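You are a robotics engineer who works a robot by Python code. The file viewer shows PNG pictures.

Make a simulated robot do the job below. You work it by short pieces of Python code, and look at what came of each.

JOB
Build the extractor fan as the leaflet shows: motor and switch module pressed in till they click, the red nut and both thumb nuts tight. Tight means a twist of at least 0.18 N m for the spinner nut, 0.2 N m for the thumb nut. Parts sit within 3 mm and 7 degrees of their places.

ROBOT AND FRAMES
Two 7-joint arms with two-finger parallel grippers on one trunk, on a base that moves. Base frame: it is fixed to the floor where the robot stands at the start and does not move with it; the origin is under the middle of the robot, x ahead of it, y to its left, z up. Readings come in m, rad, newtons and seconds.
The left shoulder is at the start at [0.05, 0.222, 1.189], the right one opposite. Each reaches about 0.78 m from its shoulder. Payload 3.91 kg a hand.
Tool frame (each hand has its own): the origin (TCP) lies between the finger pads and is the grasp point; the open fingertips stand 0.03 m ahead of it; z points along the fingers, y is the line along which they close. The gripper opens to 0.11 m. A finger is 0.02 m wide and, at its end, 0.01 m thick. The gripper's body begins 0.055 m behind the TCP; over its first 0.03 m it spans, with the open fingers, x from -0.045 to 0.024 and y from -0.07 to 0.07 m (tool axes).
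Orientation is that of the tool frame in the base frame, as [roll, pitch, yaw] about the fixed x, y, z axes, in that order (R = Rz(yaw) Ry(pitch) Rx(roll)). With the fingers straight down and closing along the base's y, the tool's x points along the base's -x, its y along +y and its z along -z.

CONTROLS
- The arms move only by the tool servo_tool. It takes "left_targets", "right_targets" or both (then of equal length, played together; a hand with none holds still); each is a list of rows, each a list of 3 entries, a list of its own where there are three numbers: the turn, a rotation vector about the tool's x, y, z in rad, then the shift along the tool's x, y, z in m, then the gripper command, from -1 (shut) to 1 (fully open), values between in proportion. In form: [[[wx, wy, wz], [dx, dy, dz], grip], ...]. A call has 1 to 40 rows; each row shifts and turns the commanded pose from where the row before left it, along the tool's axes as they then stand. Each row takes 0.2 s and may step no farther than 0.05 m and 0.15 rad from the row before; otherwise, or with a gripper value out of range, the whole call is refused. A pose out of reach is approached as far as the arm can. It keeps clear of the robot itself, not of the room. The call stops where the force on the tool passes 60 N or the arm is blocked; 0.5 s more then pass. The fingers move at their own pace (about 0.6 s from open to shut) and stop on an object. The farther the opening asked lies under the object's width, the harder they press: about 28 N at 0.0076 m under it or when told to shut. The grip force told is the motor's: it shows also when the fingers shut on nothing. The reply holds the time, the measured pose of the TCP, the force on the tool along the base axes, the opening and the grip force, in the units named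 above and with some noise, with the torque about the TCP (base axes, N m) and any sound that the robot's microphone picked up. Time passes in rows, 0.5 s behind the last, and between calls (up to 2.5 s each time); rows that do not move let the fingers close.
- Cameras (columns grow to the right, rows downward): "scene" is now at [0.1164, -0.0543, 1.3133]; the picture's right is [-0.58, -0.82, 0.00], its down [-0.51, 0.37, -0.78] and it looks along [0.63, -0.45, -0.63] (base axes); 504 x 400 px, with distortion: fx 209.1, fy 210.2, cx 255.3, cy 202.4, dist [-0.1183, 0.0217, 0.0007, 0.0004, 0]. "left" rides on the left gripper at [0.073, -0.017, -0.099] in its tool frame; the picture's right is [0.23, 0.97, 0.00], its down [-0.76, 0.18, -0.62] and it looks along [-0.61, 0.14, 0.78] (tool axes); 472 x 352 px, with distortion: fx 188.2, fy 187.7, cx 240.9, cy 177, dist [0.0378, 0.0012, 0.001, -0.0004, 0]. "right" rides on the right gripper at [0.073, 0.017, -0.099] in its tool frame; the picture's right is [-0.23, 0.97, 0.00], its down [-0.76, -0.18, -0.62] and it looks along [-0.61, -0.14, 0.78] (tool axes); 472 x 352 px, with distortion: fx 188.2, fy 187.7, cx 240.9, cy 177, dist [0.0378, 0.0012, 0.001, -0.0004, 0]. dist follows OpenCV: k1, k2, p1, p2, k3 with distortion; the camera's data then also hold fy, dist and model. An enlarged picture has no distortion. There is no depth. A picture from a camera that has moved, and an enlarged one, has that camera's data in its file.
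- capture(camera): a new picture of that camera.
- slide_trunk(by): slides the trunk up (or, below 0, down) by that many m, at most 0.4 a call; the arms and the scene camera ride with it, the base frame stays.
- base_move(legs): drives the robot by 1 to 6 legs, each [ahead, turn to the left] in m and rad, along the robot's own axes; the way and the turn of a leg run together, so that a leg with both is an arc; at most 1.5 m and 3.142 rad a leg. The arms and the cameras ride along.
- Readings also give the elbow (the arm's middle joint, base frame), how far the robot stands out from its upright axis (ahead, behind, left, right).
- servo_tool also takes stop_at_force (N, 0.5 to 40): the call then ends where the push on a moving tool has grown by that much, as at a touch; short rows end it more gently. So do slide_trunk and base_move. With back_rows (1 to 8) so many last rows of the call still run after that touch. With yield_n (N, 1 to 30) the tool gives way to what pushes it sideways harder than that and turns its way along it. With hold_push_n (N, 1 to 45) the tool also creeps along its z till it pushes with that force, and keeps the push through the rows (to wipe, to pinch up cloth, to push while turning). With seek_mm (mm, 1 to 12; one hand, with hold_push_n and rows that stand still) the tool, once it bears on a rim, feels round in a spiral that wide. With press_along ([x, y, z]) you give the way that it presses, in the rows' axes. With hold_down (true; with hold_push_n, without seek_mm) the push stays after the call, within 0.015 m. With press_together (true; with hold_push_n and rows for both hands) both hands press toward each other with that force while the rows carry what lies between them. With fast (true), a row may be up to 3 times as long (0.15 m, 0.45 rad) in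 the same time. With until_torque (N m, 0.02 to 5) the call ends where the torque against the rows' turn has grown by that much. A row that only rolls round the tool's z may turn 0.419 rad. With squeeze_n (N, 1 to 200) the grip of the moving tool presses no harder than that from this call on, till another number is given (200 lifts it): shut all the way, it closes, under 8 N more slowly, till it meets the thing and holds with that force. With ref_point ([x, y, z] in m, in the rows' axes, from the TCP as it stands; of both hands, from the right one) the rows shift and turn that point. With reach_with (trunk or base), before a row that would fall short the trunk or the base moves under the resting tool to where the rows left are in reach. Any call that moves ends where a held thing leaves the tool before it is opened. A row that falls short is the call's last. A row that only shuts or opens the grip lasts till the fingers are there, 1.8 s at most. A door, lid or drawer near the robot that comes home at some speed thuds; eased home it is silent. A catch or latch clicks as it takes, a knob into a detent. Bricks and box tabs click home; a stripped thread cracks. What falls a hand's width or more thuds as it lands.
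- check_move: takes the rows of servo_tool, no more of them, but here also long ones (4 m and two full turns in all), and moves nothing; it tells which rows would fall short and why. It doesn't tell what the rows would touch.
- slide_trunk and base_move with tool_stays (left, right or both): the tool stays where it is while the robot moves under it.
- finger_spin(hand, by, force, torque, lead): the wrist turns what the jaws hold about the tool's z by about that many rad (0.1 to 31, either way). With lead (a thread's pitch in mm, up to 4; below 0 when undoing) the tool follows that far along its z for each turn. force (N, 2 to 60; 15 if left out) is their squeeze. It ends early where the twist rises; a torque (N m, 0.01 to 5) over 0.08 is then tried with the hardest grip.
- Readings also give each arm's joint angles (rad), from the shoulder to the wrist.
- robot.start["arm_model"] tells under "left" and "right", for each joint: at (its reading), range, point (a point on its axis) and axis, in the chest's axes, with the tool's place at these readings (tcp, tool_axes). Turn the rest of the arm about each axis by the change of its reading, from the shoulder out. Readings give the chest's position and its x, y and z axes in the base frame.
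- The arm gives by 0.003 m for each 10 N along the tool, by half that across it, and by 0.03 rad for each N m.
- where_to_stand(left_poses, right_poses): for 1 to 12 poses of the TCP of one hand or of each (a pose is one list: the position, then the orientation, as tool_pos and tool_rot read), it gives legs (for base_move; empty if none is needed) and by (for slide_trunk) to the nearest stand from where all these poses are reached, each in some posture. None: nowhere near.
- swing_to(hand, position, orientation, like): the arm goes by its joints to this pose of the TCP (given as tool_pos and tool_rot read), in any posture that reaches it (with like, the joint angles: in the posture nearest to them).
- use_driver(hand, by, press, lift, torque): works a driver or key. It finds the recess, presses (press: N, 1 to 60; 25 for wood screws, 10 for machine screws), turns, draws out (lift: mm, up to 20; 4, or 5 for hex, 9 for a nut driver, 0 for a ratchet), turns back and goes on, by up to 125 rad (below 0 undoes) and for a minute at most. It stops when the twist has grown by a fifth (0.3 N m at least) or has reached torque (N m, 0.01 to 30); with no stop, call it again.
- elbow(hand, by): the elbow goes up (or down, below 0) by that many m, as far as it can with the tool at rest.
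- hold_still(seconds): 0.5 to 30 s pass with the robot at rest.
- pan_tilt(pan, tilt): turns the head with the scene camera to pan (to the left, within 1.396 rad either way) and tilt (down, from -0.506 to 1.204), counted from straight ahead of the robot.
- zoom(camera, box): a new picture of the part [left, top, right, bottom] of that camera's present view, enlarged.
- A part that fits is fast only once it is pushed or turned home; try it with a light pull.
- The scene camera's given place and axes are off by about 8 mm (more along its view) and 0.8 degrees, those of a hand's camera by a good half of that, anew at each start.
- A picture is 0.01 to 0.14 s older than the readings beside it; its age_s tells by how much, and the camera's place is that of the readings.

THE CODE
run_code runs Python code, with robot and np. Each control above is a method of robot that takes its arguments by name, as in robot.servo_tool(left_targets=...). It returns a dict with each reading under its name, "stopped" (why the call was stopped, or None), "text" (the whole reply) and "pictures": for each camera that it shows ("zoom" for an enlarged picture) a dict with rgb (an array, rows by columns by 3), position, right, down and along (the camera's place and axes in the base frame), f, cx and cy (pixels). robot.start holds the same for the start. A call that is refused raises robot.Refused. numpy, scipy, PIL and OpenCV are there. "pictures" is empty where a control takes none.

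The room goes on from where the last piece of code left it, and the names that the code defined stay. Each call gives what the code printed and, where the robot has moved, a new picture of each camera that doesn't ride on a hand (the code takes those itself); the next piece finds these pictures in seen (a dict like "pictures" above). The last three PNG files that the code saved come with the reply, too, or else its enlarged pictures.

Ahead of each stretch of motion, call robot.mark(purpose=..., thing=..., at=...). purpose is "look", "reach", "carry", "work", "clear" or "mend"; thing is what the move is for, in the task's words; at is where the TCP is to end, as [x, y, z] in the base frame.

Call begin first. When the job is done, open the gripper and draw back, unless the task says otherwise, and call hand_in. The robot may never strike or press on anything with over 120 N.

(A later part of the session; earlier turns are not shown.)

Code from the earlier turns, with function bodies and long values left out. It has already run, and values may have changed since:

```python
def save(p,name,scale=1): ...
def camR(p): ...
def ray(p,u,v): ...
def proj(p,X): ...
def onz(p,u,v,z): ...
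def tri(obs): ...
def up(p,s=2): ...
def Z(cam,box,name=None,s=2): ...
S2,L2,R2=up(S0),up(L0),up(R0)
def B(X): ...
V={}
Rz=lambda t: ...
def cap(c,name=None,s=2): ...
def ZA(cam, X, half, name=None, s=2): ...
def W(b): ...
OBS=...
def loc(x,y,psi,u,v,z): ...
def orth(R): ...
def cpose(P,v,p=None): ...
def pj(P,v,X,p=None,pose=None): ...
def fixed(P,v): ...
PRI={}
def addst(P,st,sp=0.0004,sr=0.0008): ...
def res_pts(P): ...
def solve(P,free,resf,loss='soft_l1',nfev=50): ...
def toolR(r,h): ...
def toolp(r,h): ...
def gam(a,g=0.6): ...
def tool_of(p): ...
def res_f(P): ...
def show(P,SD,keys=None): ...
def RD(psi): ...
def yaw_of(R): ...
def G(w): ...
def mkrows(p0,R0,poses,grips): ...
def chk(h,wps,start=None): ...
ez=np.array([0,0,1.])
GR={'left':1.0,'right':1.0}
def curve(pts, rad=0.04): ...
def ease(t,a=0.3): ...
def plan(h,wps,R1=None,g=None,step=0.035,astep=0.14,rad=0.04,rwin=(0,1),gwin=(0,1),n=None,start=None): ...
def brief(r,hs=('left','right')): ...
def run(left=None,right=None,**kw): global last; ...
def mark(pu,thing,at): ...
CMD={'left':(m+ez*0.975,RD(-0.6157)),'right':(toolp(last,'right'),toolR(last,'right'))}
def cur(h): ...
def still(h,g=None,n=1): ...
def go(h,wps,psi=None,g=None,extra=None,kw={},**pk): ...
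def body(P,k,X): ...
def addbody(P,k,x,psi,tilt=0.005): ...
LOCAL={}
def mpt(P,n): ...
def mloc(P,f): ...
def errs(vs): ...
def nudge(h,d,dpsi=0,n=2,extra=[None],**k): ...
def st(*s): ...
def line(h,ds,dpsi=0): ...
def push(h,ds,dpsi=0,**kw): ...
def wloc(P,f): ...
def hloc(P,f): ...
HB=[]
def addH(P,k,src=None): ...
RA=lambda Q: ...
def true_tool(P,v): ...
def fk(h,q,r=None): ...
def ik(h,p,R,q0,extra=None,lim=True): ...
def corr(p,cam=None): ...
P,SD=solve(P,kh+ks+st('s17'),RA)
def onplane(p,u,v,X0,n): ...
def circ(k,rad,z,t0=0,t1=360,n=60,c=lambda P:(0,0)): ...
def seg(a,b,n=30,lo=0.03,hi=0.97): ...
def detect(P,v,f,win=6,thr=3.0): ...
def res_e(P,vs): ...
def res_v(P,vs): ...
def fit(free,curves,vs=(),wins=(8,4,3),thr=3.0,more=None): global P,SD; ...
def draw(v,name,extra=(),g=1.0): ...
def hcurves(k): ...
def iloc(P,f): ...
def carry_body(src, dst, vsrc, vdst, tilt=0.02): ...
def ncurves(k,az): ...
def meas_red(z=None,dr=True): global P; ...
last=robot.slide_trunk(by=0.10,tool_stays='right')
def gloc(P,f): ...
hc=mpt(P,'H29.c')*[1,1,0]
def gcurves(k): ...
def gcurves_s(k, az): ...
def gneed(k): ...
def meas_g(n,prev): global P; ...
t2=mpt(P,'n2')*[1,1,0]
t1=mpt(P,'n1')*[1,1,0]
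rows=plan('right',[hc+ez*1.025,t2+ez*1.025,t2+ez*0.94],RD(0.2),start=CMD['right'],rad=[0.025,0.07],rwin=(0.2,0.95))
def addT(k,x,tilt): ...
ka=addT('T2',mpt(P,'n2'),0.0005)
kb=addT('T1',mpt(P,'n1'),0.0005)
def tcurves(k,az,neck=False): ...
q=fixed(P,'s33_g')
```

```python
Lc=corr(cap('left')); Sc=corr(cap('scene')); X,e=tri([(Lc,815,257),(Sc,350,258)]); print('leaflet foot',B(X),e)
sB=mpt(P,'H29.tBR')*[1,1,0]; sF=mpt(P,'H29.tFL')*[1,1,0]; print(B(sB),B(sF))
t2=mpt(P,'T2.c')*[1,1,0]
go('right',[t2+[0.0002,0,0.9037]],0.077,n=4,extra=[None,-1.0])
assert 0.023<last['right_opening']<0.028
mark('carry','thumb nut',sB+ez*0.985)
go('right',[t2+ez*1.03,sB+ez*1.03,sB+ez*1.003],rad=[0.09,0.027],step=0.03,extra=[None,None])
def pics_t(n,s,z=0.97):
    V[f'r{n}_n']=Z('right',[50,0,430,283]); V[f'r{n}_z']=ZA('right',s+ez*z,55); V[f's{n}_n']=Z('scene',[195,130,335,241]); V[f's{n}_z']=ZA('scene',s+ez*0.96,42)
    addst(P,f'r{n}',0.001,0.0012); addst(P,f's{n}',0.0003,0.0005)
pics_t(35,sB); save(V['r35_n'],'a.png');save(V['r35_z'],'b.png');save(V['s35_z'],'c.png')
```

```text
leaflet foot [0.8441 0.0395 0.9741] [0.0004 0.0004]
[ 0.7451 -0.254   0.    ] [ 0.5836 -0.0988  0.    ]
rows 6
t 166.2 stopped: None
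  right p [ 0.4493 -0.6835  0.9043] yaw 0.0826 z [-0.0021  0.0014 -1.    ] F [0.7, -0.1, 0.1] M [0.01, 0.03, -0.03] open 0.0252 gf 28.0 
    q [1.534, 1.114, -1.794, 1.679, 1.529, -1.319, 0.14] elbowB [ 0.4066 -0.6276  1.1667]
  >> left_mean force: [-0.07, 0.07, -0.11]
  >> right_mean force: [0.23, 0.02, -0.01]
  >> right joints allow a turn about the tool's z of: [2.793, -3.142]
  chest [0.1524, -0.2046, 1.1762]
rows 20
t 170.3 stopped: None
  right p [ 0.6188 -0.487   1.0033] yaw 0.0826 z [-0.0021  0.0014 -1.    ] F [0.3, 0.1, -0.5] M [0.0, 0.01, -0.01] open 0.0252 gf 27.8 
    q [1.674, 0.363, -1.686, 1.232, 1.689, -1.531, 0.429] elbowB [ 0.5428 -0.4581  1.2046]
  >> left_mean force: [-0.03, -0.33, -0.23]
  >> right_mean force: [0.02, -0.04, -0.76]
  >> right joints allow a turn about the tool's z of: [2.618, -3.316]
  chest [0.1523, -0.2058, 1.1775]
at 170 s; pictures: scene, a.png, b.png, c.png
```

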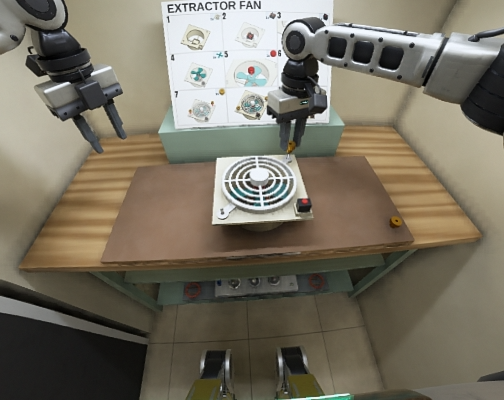

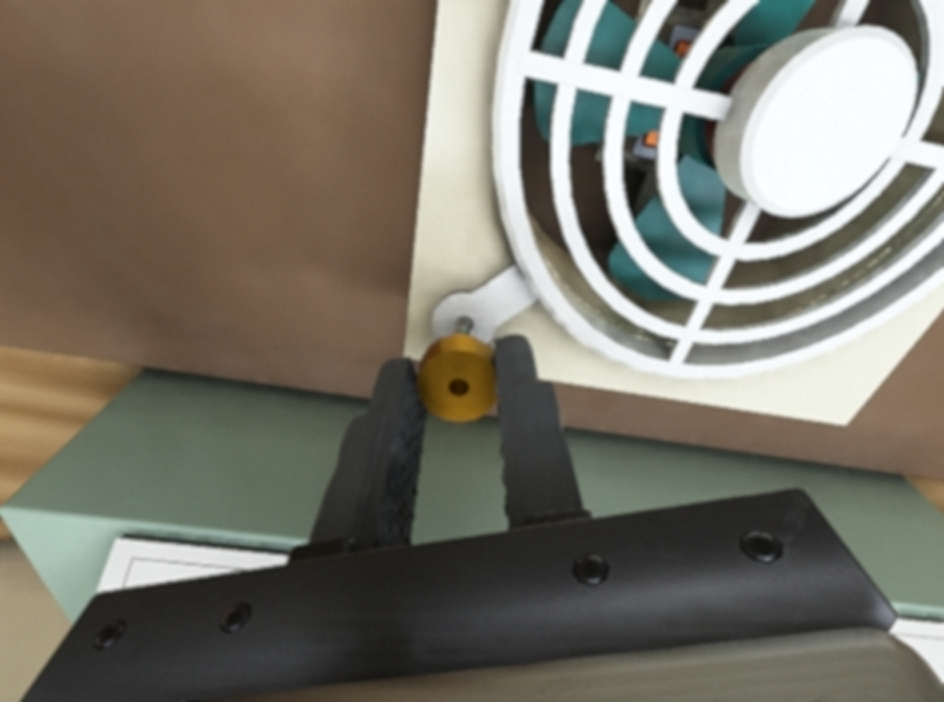

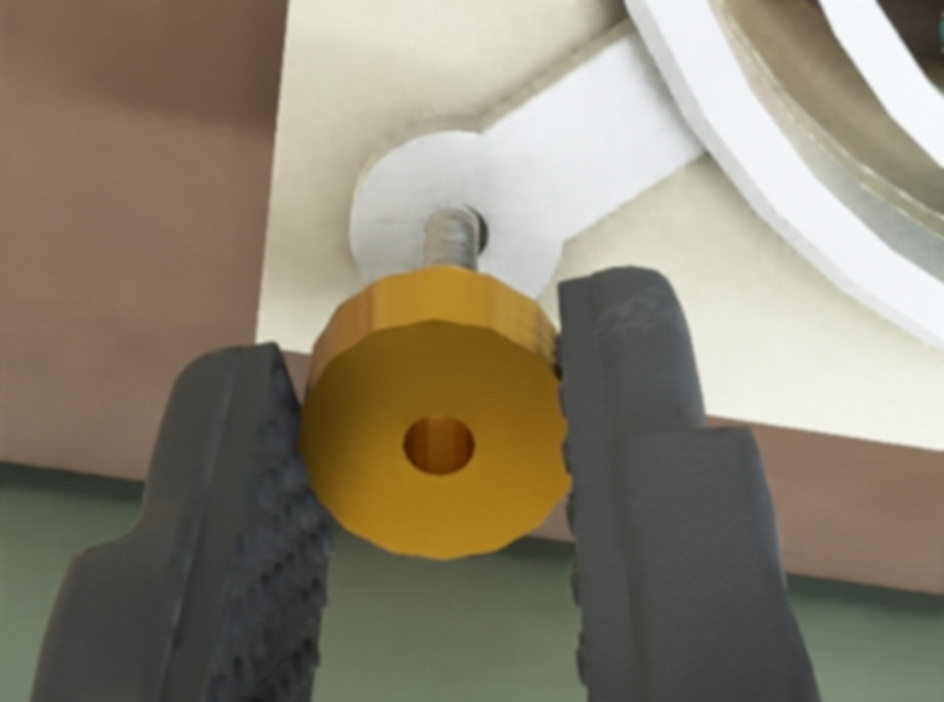

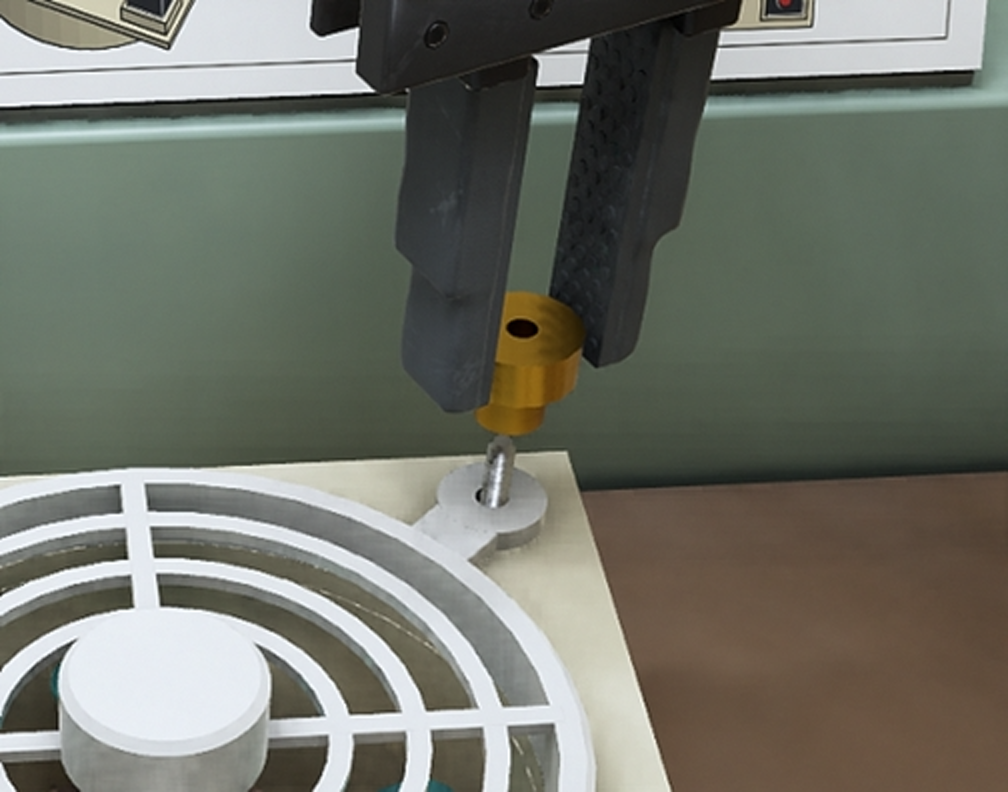

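```python
Sn=corr(cap('scene','c.png')); So=corr(S2,'scene')
for a,b in [((346,143),(326,5)),((569,136),(667,2)),((591,290),(659,247)),((375,317),(350,257))]:
    X,e=tri([(So,*a),(Sn,*b)]); print('leaflet',(X-sB)@Rz(P['H29psi']),e)
def fit_t(n,s,stud,z=None,prev=None,az_s=145):
    global P
    hk=f'H{n}'; k=f'T{n}'; r_,s_=f'r{n}',f's{n}'
    kh=addH(P,hk,HB[-1]); tp,tR=tool_of(V[r_+'_n'])
    kn=addT(k,tp+tR@np.array([0,0,0.022]) if z is None else s+ez*z,0.01); az=np.degrees(yaw_of(tR))+167
    kg=addbody(P,f'G{n}',mpt(P,'G33.c')+mpt(P,hk+'.c')-mpt(P,'H29.c'),P['G33psi']+P[hk+'psi']-P['H29psi'],0.0005); PRI[f'G{n}z']=(P['G33z'],0.0002); PRI[f'G{n}psi']=(P[f'G{n}psi'],0.01)
    cv={r_+'_n':hcurves(hk)[1:]+gcurves(f'G{n}')[:7],s_+'_n':hcurves(hk)[1:]+gcurves_s(f'G{n}',157)[:7]}
    import io,contextlib
    with contextlib.redirect_stdout(io.StringIO()):
        fit(kh+kg+st(r_,s_),cv,wins=(8,5,3))
        cv2={r_+'_z':tcurves(k,az)+hcurves(hk)[1:],s_+'_z':tcurves(k,az_s,True)+hcurves(hk)[1:]}
        fit(kn,cv2,wins=(16,10,6),thr=1.5)
        cv.update(cv2); fit(kn+kh+kg+st(r_,s_),cv,wins=(5,3),thr=1.5)
    print('nut top rel stud top',mpt(P,k+'.c')-mpt(P,hk+'.'+stud),'tilt %.3f %.3f'%(P[k+'a'],P[k+'b']),'housing',mpt(P,hk+'.c'),'%.4f'%P[hk+'psi'],'grille',mpt(P,f'G{n}.c')-mpt(P,hk+'.c'))
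    tp,tR=true_tool(P,r_+'_n'); d=mpt(P,hk+'.'+stud)-body(P,k,[0,0,-0.021]); print('in tool',(mpt(P,k+'.c')-tp)@tR,'tool-cmd',tp-CMD['right'][0],'need',d)
    draw(r_+'_z','a.png');draw(s_+'_z','b.png',extra=[lambda P:mpt(P,hk+'.'+stud)]); return d
d=fit_t(35,sB,'tBR')
```

```text
leaflet [0.2762 0.2921 1.233 ] [0.0023 0.0023]
leaflet [ 0.3027 -0.148   1.2292] [0.0003 0.0003]
leaflet [ 0.1102 -0.1346  0.968 ] [0.0001 0.0001]
leaflet [0.0979 0.2888 0.9763] [0.0015 0.0015]
nut top rel stud top [ 0.0003 -0.0005  0.028 ] tilt -0.002 0.002 housing [ 0.568  -0.3865  0.9319] -0.3188 grille [-0.0001  0.0005  0.005 ]
in tool [ 0.     -0.0002  0.0229] tool-cmd [ 0.0004  0.0003 -0.0003] need [-0.0003  0.0005 -0.007 ]
at 170 s; pictures: c.png, a.png, b.png
```

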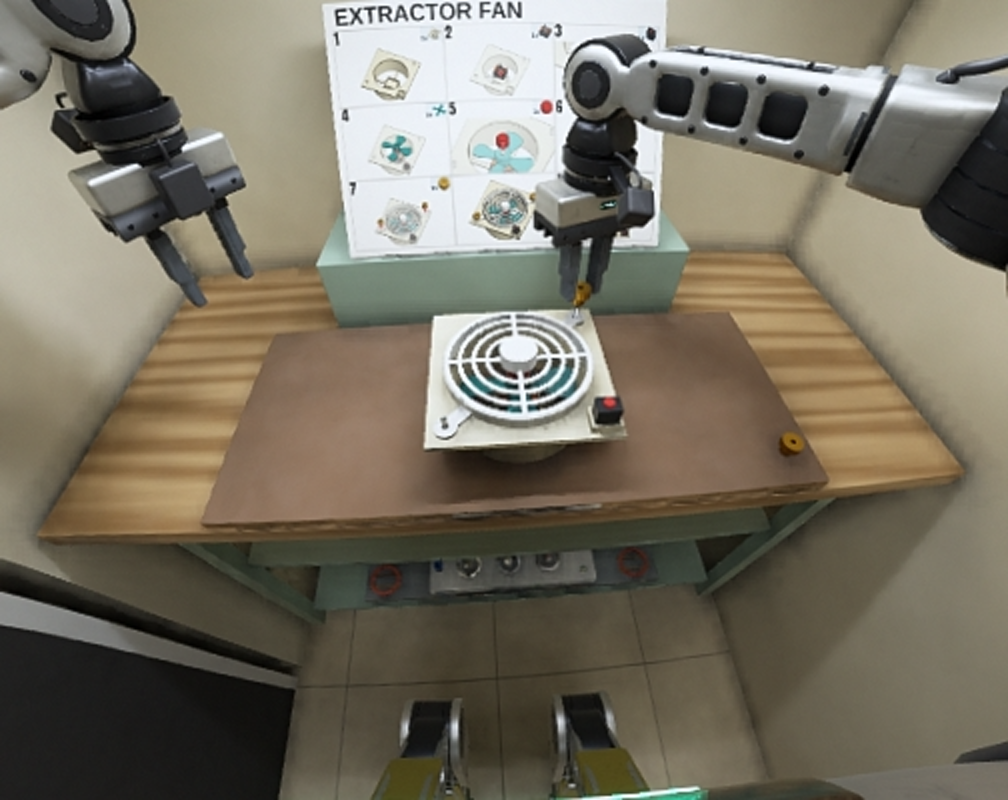

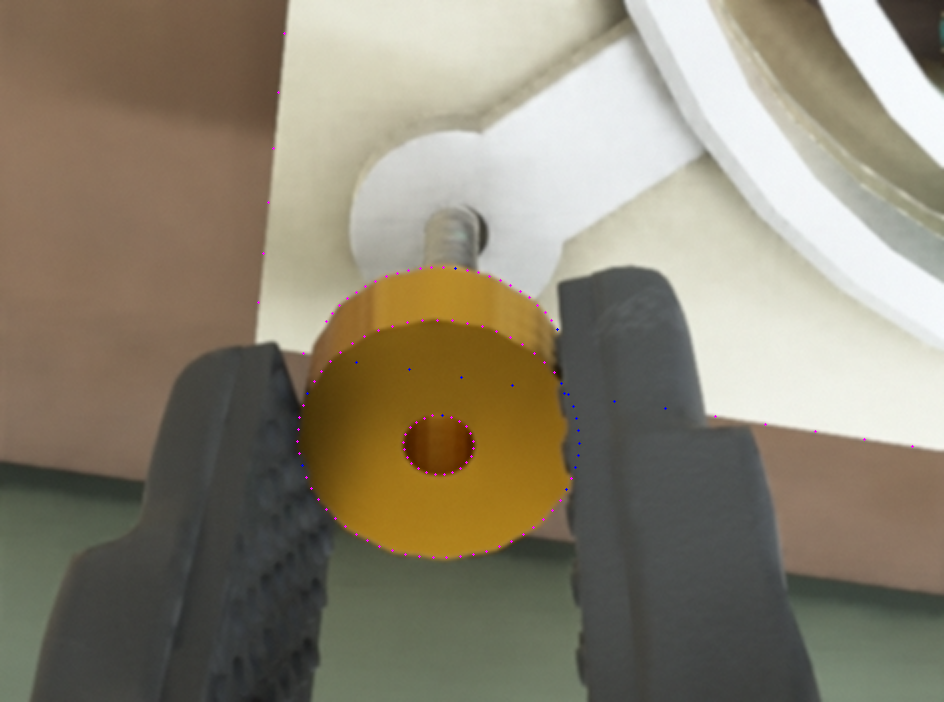

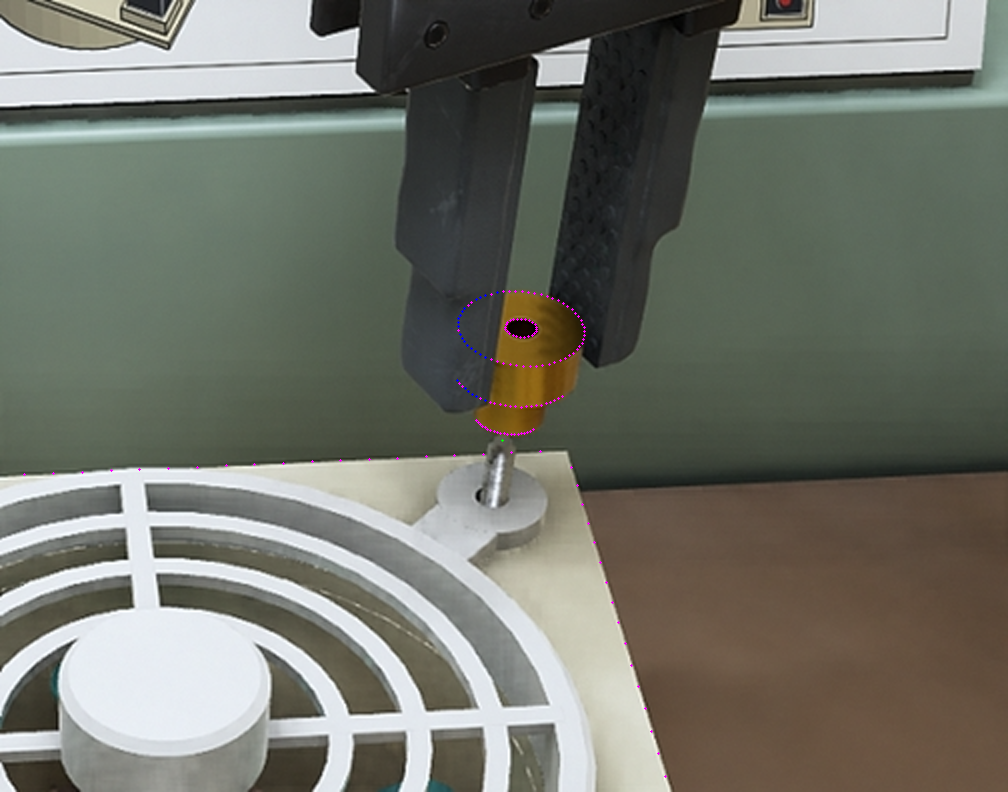

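```python
r=push('right',[[d[0],d[1],-0.002]]+[[0,0,-0.002]]*3+[[0,0,-0.0025]]*6,stop_at_force=4)
pics_t(36,sB,0.96); d=fit_t(36,sB,'tBR')
```

```text
t 172.8 stopped: stopped in row 10 (right hand): the force on the tool changed by as much as was asked; the commanded pose now lies on the row's line, as far along as the tool got
  right p [ 0.6179 -0.4874  0.9852] yaw 0.0826 z [ 0.     -0.0004 -1.    ] F [0.8, -0.5, 0.8] M [0.0, 0.0, -0.02] open 0.0252 gf 28.5 
    q [1.641, 0.37, -1.691, 1.246, 1.663, -1.501, 0.438] elbowB [ 0.5431 -0.4621  1.1938]
  >> right joints allow a turn about the tool's z of: [2.618, -3.316]
  >> stopped in row 10 (right hand): the force on the tool changed by as much as was asked; the commanded pose now lies on the row's line, as far along as the tool got
  chest [0.1523, -0.2058, 1.1775]
nut top rel stud top [-0.0002  0.0002  0.0102] tilt 0.001 0.006 housing [ 0.5678 -0.3868  0.9319] -0.3235 grille [-0.      0.0005  0.005 ]
in tool [ 0.0001 -0.0001  0.0228] tool-cmd [-0.0003  0.0006 -0.0004] need [ 0.0003 -0.0002  0.0108]
at 173 s; pictures: scene, a.png, b.png
```

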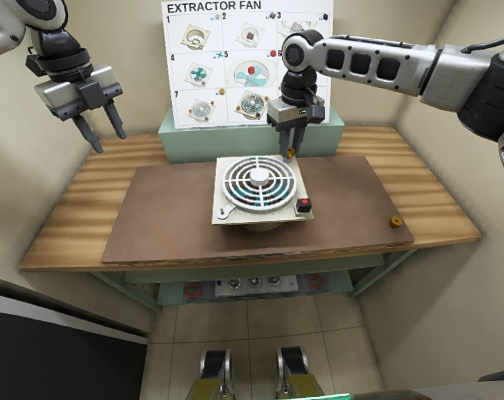

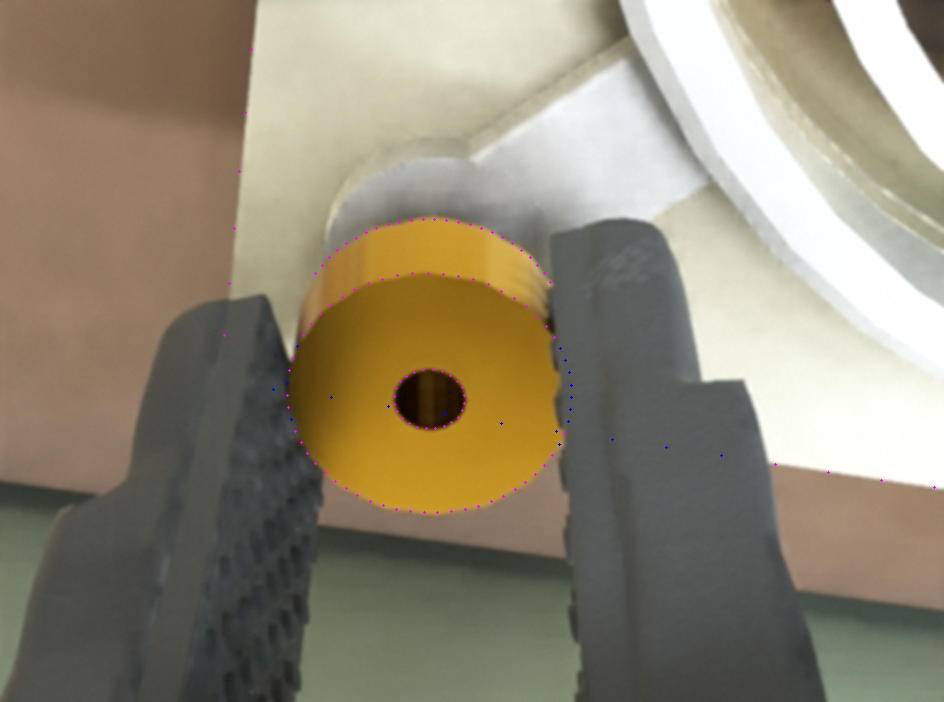

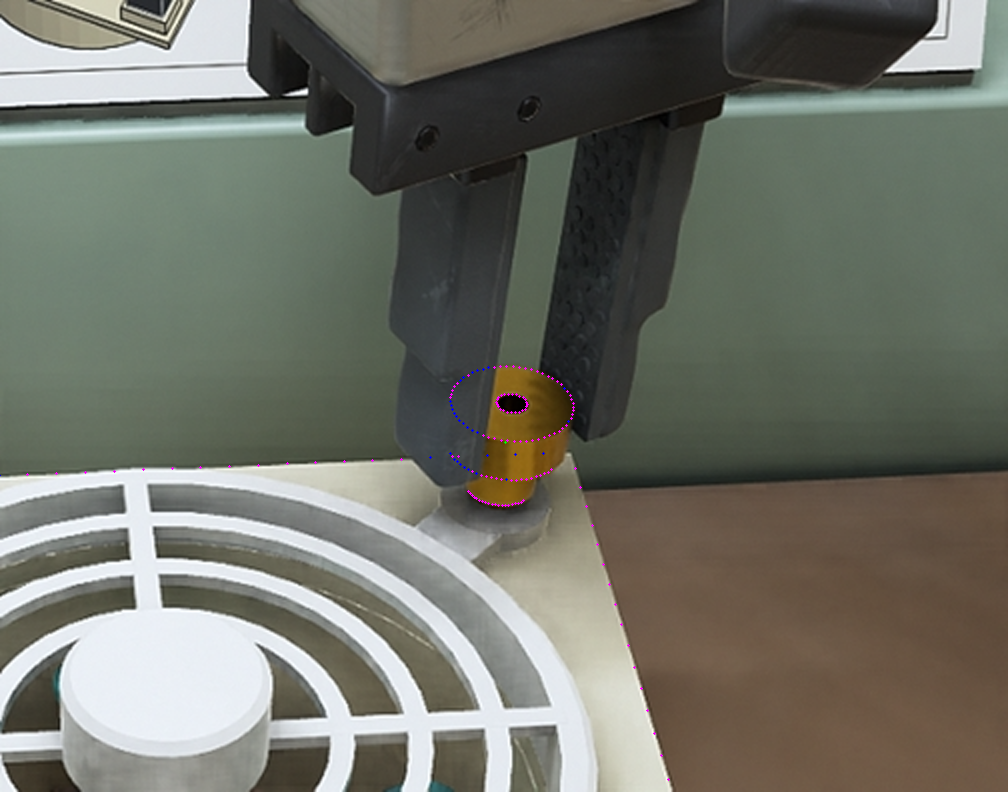

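```python
mark('work','thumb nut',sB+ez*0.981)
last=robot.finger_spin(hand='right',by=31,force=15,torque=0.30,lead=1.0); brief(last,['right'])
pics_t(37,sB,0.958); d=fit_t(37,sB,'tBR',z=0.958)
```

```text
t 229.6 stopped: None
  right p [ 0.6207 -0.4886  0.9824] yaw -2.6696 z [-0.0154 -0.005  -0.9999] F [-0.2, 1.1, -0.1] M [0.04, 0.0, 0.03] open 0.039 gf 0.1 
    q [1.129, 0.176, -0.764, 1.21, 0.843, -2.012, 3.005] elbowB [ 0.5307 -0.4098  1.0659]
  >> left_mean force: [0.1, 0.33, 0.15]
  >> right_mean force: [-0.92, 0.76, 0.63]
  >> fingers rolled: 18.169
  >> strokes: 13
  chest [0.1508, -0.2067, 1.1768]
nut top rel stud top [-0.0001 -0.      0.0071] tilt 0.002 -0.005 housing [ 0.5676 -0.3877  0.9319] -0.3211 grille [0.     0.0004 0.0049]
in tool [-0.0014 -0.0021  0.0212] tool-cmd [ 0.0023 -0.0015 -0.0051] need [-0.     -0.      0.0139]
at 230 s; pictures: scene, a.png, b.png
```

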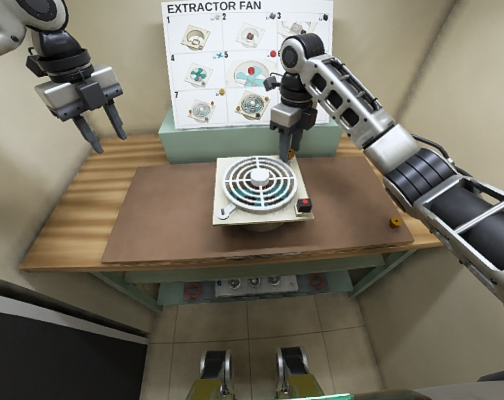

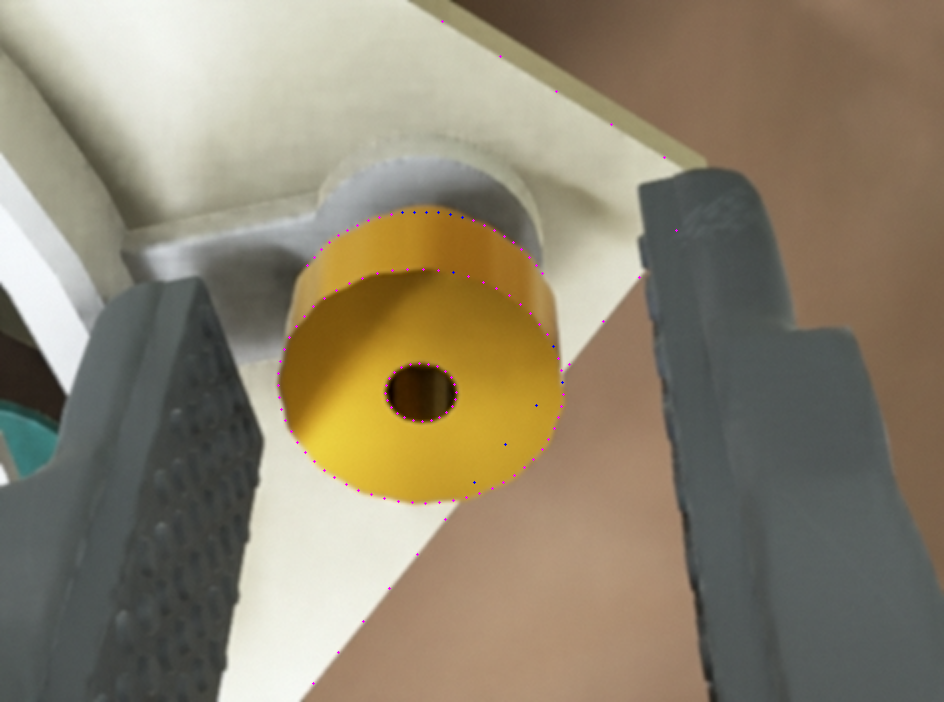

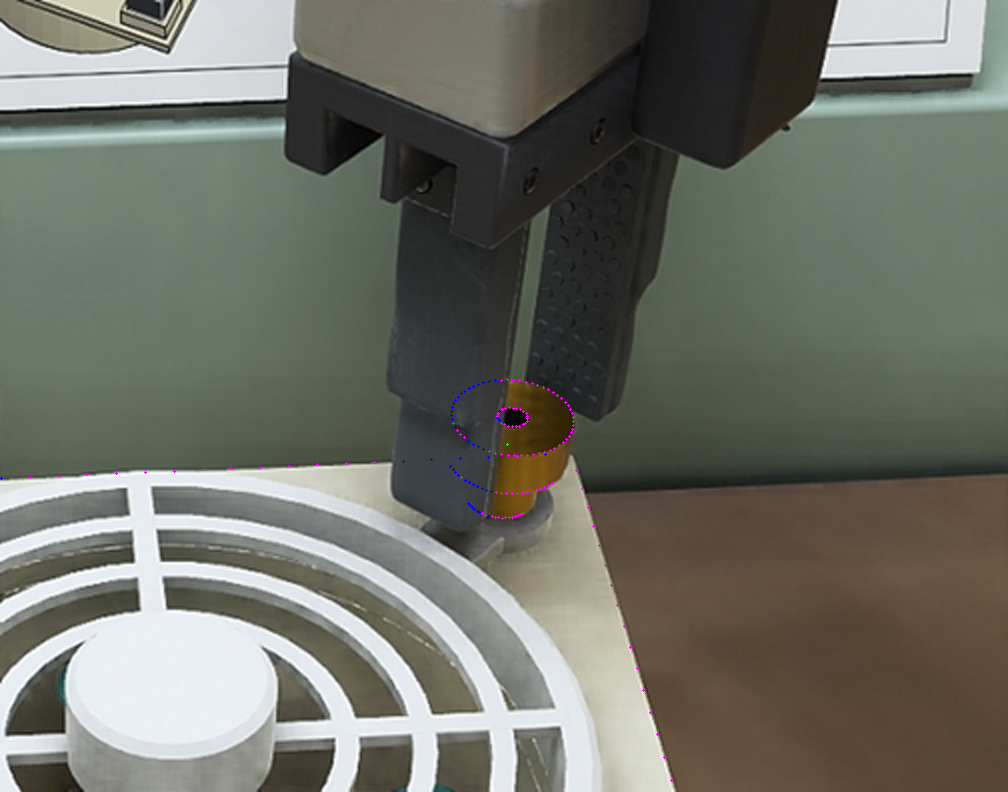

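```python
GR['right']=G(0.039)
run(right=[[[0,0,-0.4],[0,0,0],GR['right']] for _ in range(9)])
last=robot.elbow(hand='right',by=0.17); brief(last,['right'])
CMD['right']=(toolp(last,'right'),toolR(last,'right'))
pics_t(38,sB,0.958); d=fit_t(38,sB,'tBR',z=0.959)
```

```text
t 231.9 stopped: None
  right p [ 0.62   -0.4882  0.9793] yaw 0.9266 z [-0.0123 -0.002  -0.9999] F [0.4, 0.7, -0.6] M [0.0, 0.02, 0.03] open 0.039 gf 0.0 
    q [1.401, 0.339, -1.299, 1.218, 1.349, -1.728, -0.435] elbowB [ 0.5424 -0.4502  1.1317]
  >> right joints allow a turn about the tool's z of: [3.491, -2.443]
  chest [0.1508, -0.2067, 1.1763]
t 234.1 stopped: None
  right p [ 0.6193 -0.4887  0.9812] yaw 0.9256 z [-0.0137 -0.0022 -0.9999] F [0.6, -0.4, -0.2] M [-0.01, 0.01, -0.01] open 0.039 gf 0.0 
    q [2.065, 0.089, -2.555, 1.218, 2.492, -1.056, -0.677] elbowB [ 0.5289 -0.3877  1.3047]
  chest [0.1509, -0.2054, 1.1757]
nut top rel stud top [0.0002 0.0002 0.0067] tilt -0.009 0.006 housing [ 0.5676 -0.3876  0.932 ] -0.3206 grille [0.0002 0.0003 0.0048]
in tool [0.0004 0.0012 0.0214] tool-cmd [ 0.0002  0.0008 -0.0013] need [-0.0001 -0.      0.0143]
at 234 s; pictures: scene, a.png, b.png
```

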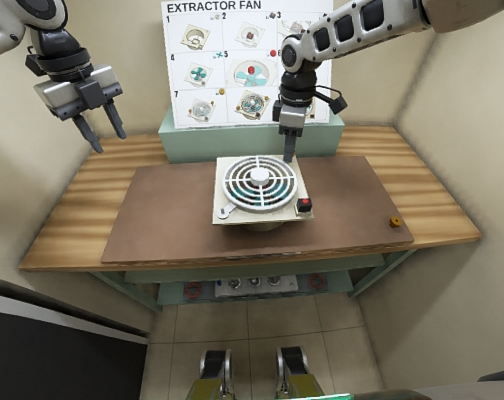

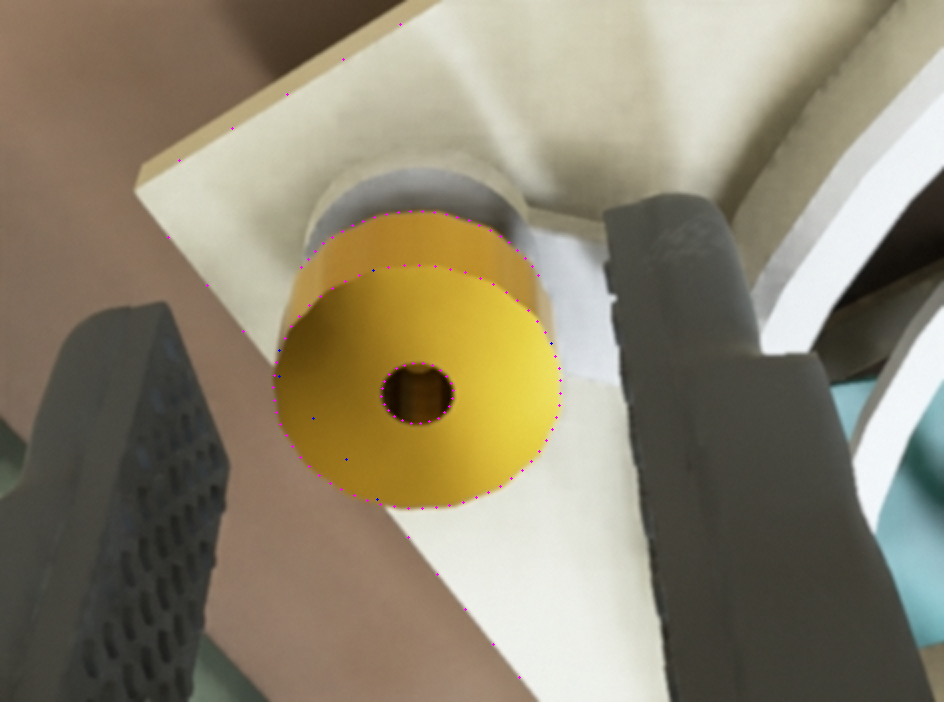

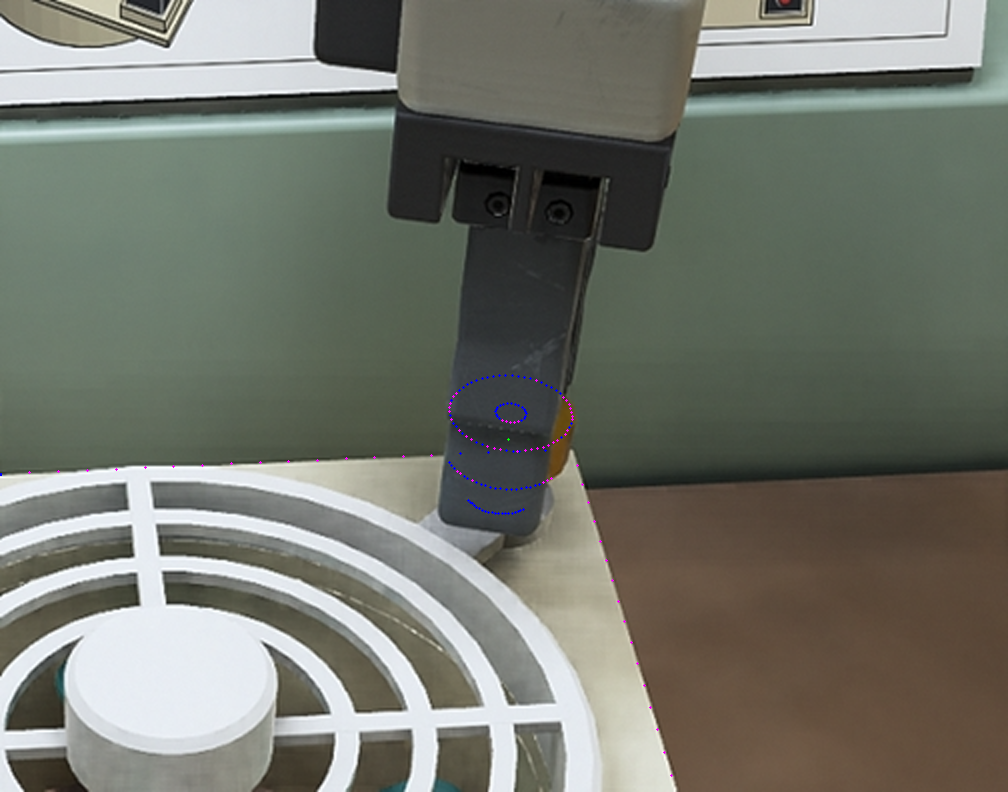

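```python
tp,tR=true_tool(P,'r38_n'); sB=mpt(P,'H38.tBR')*[1,1,0]
dd=(sB-tp)*[1,1,0]+ez*0.001; print(dd)
go('right',[CMD['right'][0]+dd],yaw_of(CMD['right'][1]),n=1,extra=[None])
last=robot.finger_spin(hand='right',by=14,force=15,torque=0.30,lead=1.0); brief(last,['right'])
CMD['right']=(toolp(last,'right'),toolR(last,'right'))
pics_t(39,sB,0.958); d=fit_t(39,sB,'tBR',z=0.958)
```

```text
[-0.0018  0.0001  0.001 ]
rows 2
t 234.7 stopped: None
  right p [ 0.6178 -0.4873  0.9819] yaw 0.9266 z [-0.0049 -0.0076 -1.    ] F [0.1, -0.6, 0.5] M [0.01, 0.01, -0.01] open 0.039 gf 0.0 
    q [2.065, 0.112, -2.527, 1.244, 2.445, -1.051, -0.646] elbowB [ 0.5266 -0.3931  1.3041]
  >> right joints allow a turn about the tool's z of: [3.665, -2.443]
  chest [0.1523, -0.2052, 1.177]
t 263.2 stopped: the twist at the wrist rose to the torque asked for
  right p [ 0.6179 -0.4875  0.9798] yaw 0.0806 z [ 0.0019  0.0008 -1.    ] F [0.6, -0.3, -0.4] M [-0.04, 0.0, 0.02] open 0.039 gf 0.0 
    q [1.553, 0.375, -1.562, 1.248, 1.553, -1.566, 0.442] elbowB [ 0.5395 -0.4579  1.1715]
  >> left_mean force: [0.11, -0.39, -0.09]
  >> right_mean force: [-0.12, 0.26, -0.66]
  >> fingers rolled: 8.098
  >> strokes: 6
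  chest [0.1522, -0.2053, 1.177]
nut top rel stud top [-0.0001  0.0001  0.0061] tilt -0.001 0.004 housing [ 0.5677 -0.3879  0.9319] -0.3206 grille [0.0001 0.0004 0.0049]
in tool [-0.0001 -0.0001  0.0222] tool-cmd [-0.0002 -0.0003  0.0003] need [ 0.0002 -0.0001  0.0149]
at 263 s; pictures: scene, a.png, b.png
```

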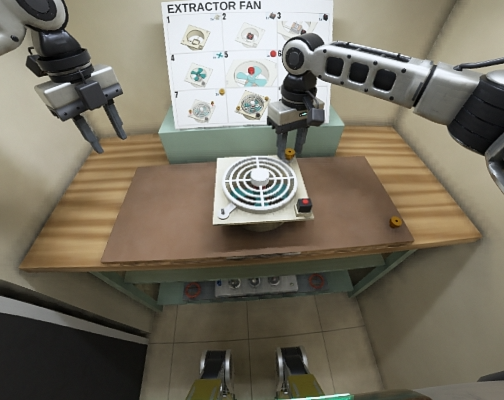

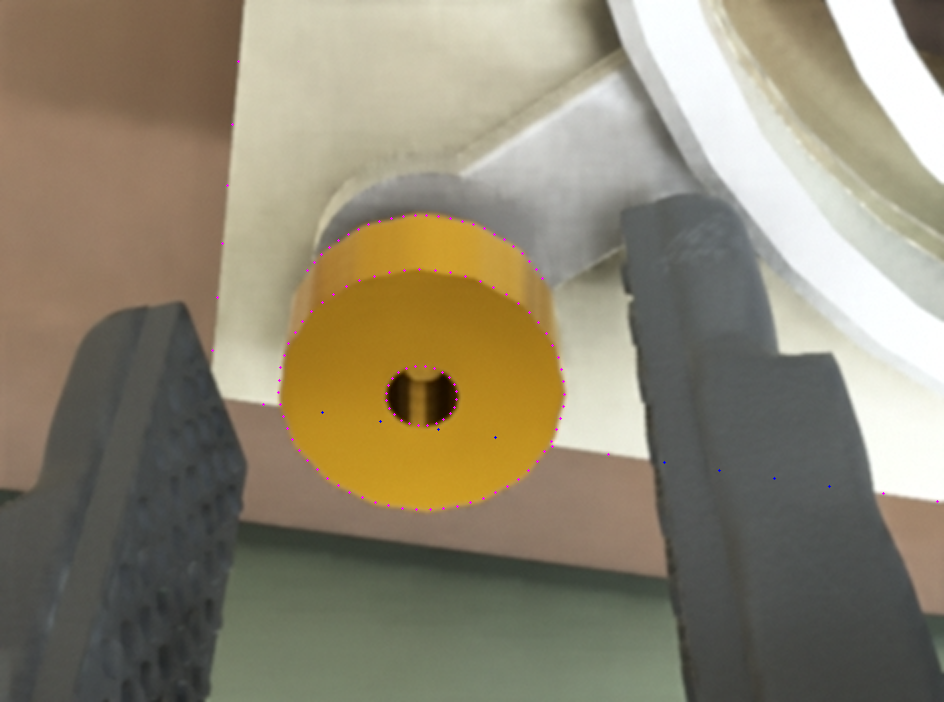

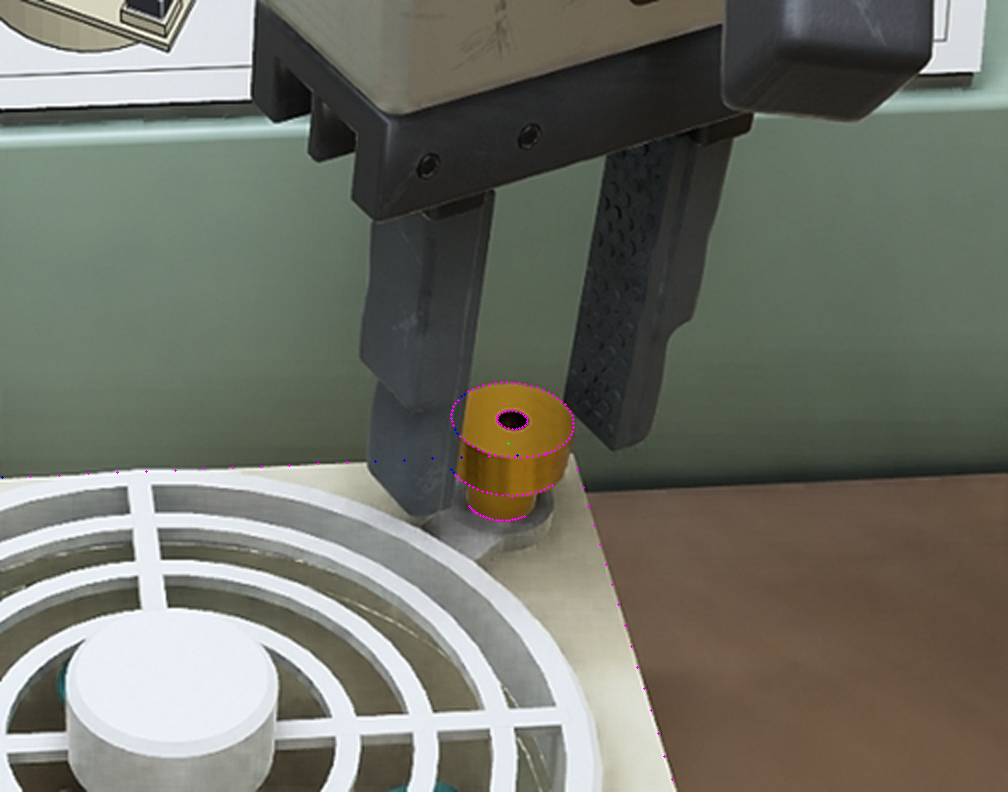

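```python
t1=mpt(P,'T1.c')*[1,1,0]; GR['right']=G(0.039)
rows=plan('right',[sB+ez*1.025,t1+ez*1.025,t1+ez*0.935],RD(0.469),G(0.05),start=CMD['right'],rad=[0.028,0.08],rwin=(0.2,0.95),gwin=(0.2,0.8))
print(robot.check_move(right_targets=rows)['text'])
mark('reach','thumb nut',t1+ez*0.9037)
run(right=rows+[[[0,0,0],[0,0,0],G(0.05)]]); CMD['right']=(t1+ez*0.935,RD(0.469))
V['r40_t']=ZA('right',t1+ez*0.878,45); addst(P,'r40',0.001,0.0012)
fit(st('r40'),{'r40_t':tcurves('T1',194)},wins=(20,12,6,3),thr=1.5); draw('r40_t','a.png')
tp,tR=true_tool(P,'r40_t'); print(tp-CMD['right'][0])
```

```text
every row is in reach
t 266.8 stopped: None
  right p [ 0.3821 -0.6632  0.9365] yaw 0.4686 z [-0.0003  0.0005 -1.    ] F [0.7, 0.2, 0.1] M [-0.01, -0.01, 0.0] open 0.0509 gf 0.1 
    q [1.393, 1.347, -1.546, 1.993, 1.473, -1.45, -0.169] elbowB [ 0.3393 -0.6529  1.1636]
  >> right joints allow a turn about the tool's z of: [3.142, -2.793]
  chest [0.1521, -0.2053, 1.1773]

edge rms 0.8776850403239436
[-0.0004 -0.0016  0.0006]
at 267 s; pictures: scene, a.png
```

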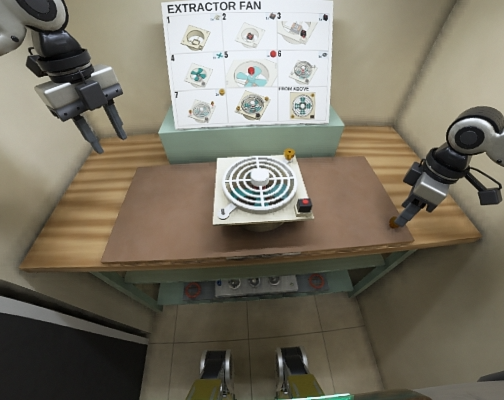

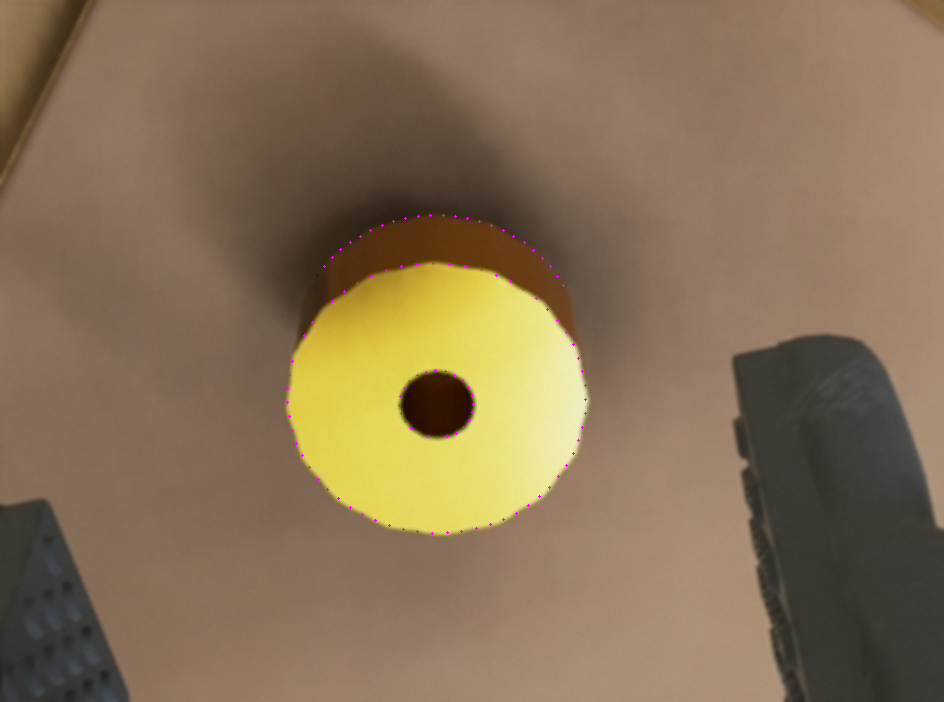

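```python
go('right',[t1+[0.0003,0.0012,0.9033]],n=4,extra=[None,-1.0])
assert 0.023<last['right_opening']<0.028
sF=mpt(P,'H39.tFL')*[1,1,0]
mark('carry','thumb nut',sF+ez*0.985)
go('right',[t1+ez*1.04,sF+ez*1.04,sF+ez*1.003],0.6,rad=[0.11,0.036],step=0.035,extra=[None,None])
pics_t(41,sF); d=fit_t(41,sF,'tFL',az_s=172)
```

```text
rows 6
t 268.4 stopped: None
  right p [ 0.3828 -0.661   0.9029] yaw 0.4666 z [-0.0012  0.0023 -1.    ] F [0.8, -0.9, 0.1] M [0.01, -0.01, 0.0] open 0.0231 gf 27.9 
    q [1.391, 1.325, -1.653, 1.969, 1.429, -1.353, -0.155] elbowB [ 0.3444 -0.653   1.1604]
  >> left_mean force: [0.09, 0.15, 0.21]
  >> right_mean force: [-0.08, -0.16, -0.29]
  >> right joints allow a turn about the tool's z of: [3.142, -2.793]
  chest [0.1522, -0.2053, 1.1774]
rows 24
t 273.3 stopped: None
  right p [ 0.5175 -0.2888  1.0034] yaw 0.6046 z [-0.0039  0.0004 -1.    ] F [0.3, 0.4, -0.7] M [0.02, -0.02, 0.0] open 0.0231 gf 27.9 
    q [1.621, 0.127, -1.564, 1.679, 1.623, -1.581, 0.597] elbowB [ 0.5589 -0.3879  1.1927]
  >> left_mean force: [-0.15, -0.02, -0.06]
  >> right_mean force: [0.15, 0.46, -0.46]
  >> right joints allow a turn about the tool's z of: [2.443, -3.491]
  chest [0.1515, -0.2061, 1.1751]
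nut top rel stud top [-0.0005 -0.0015  0.0282] tilt -0.005 0.006 housing [ 0.5677 -0.3878  0.932 ] -0.3194 grille [0.0002 0.0001 0.0047]
in tool [-0.0003 -0.0002  0.0226] tool-cmd [-0.0009 -0.0015 -0.0004] need [ 0.0006  0.0016 -0.0072]
at 273 s; pictures: scene, a.png, b.png
```

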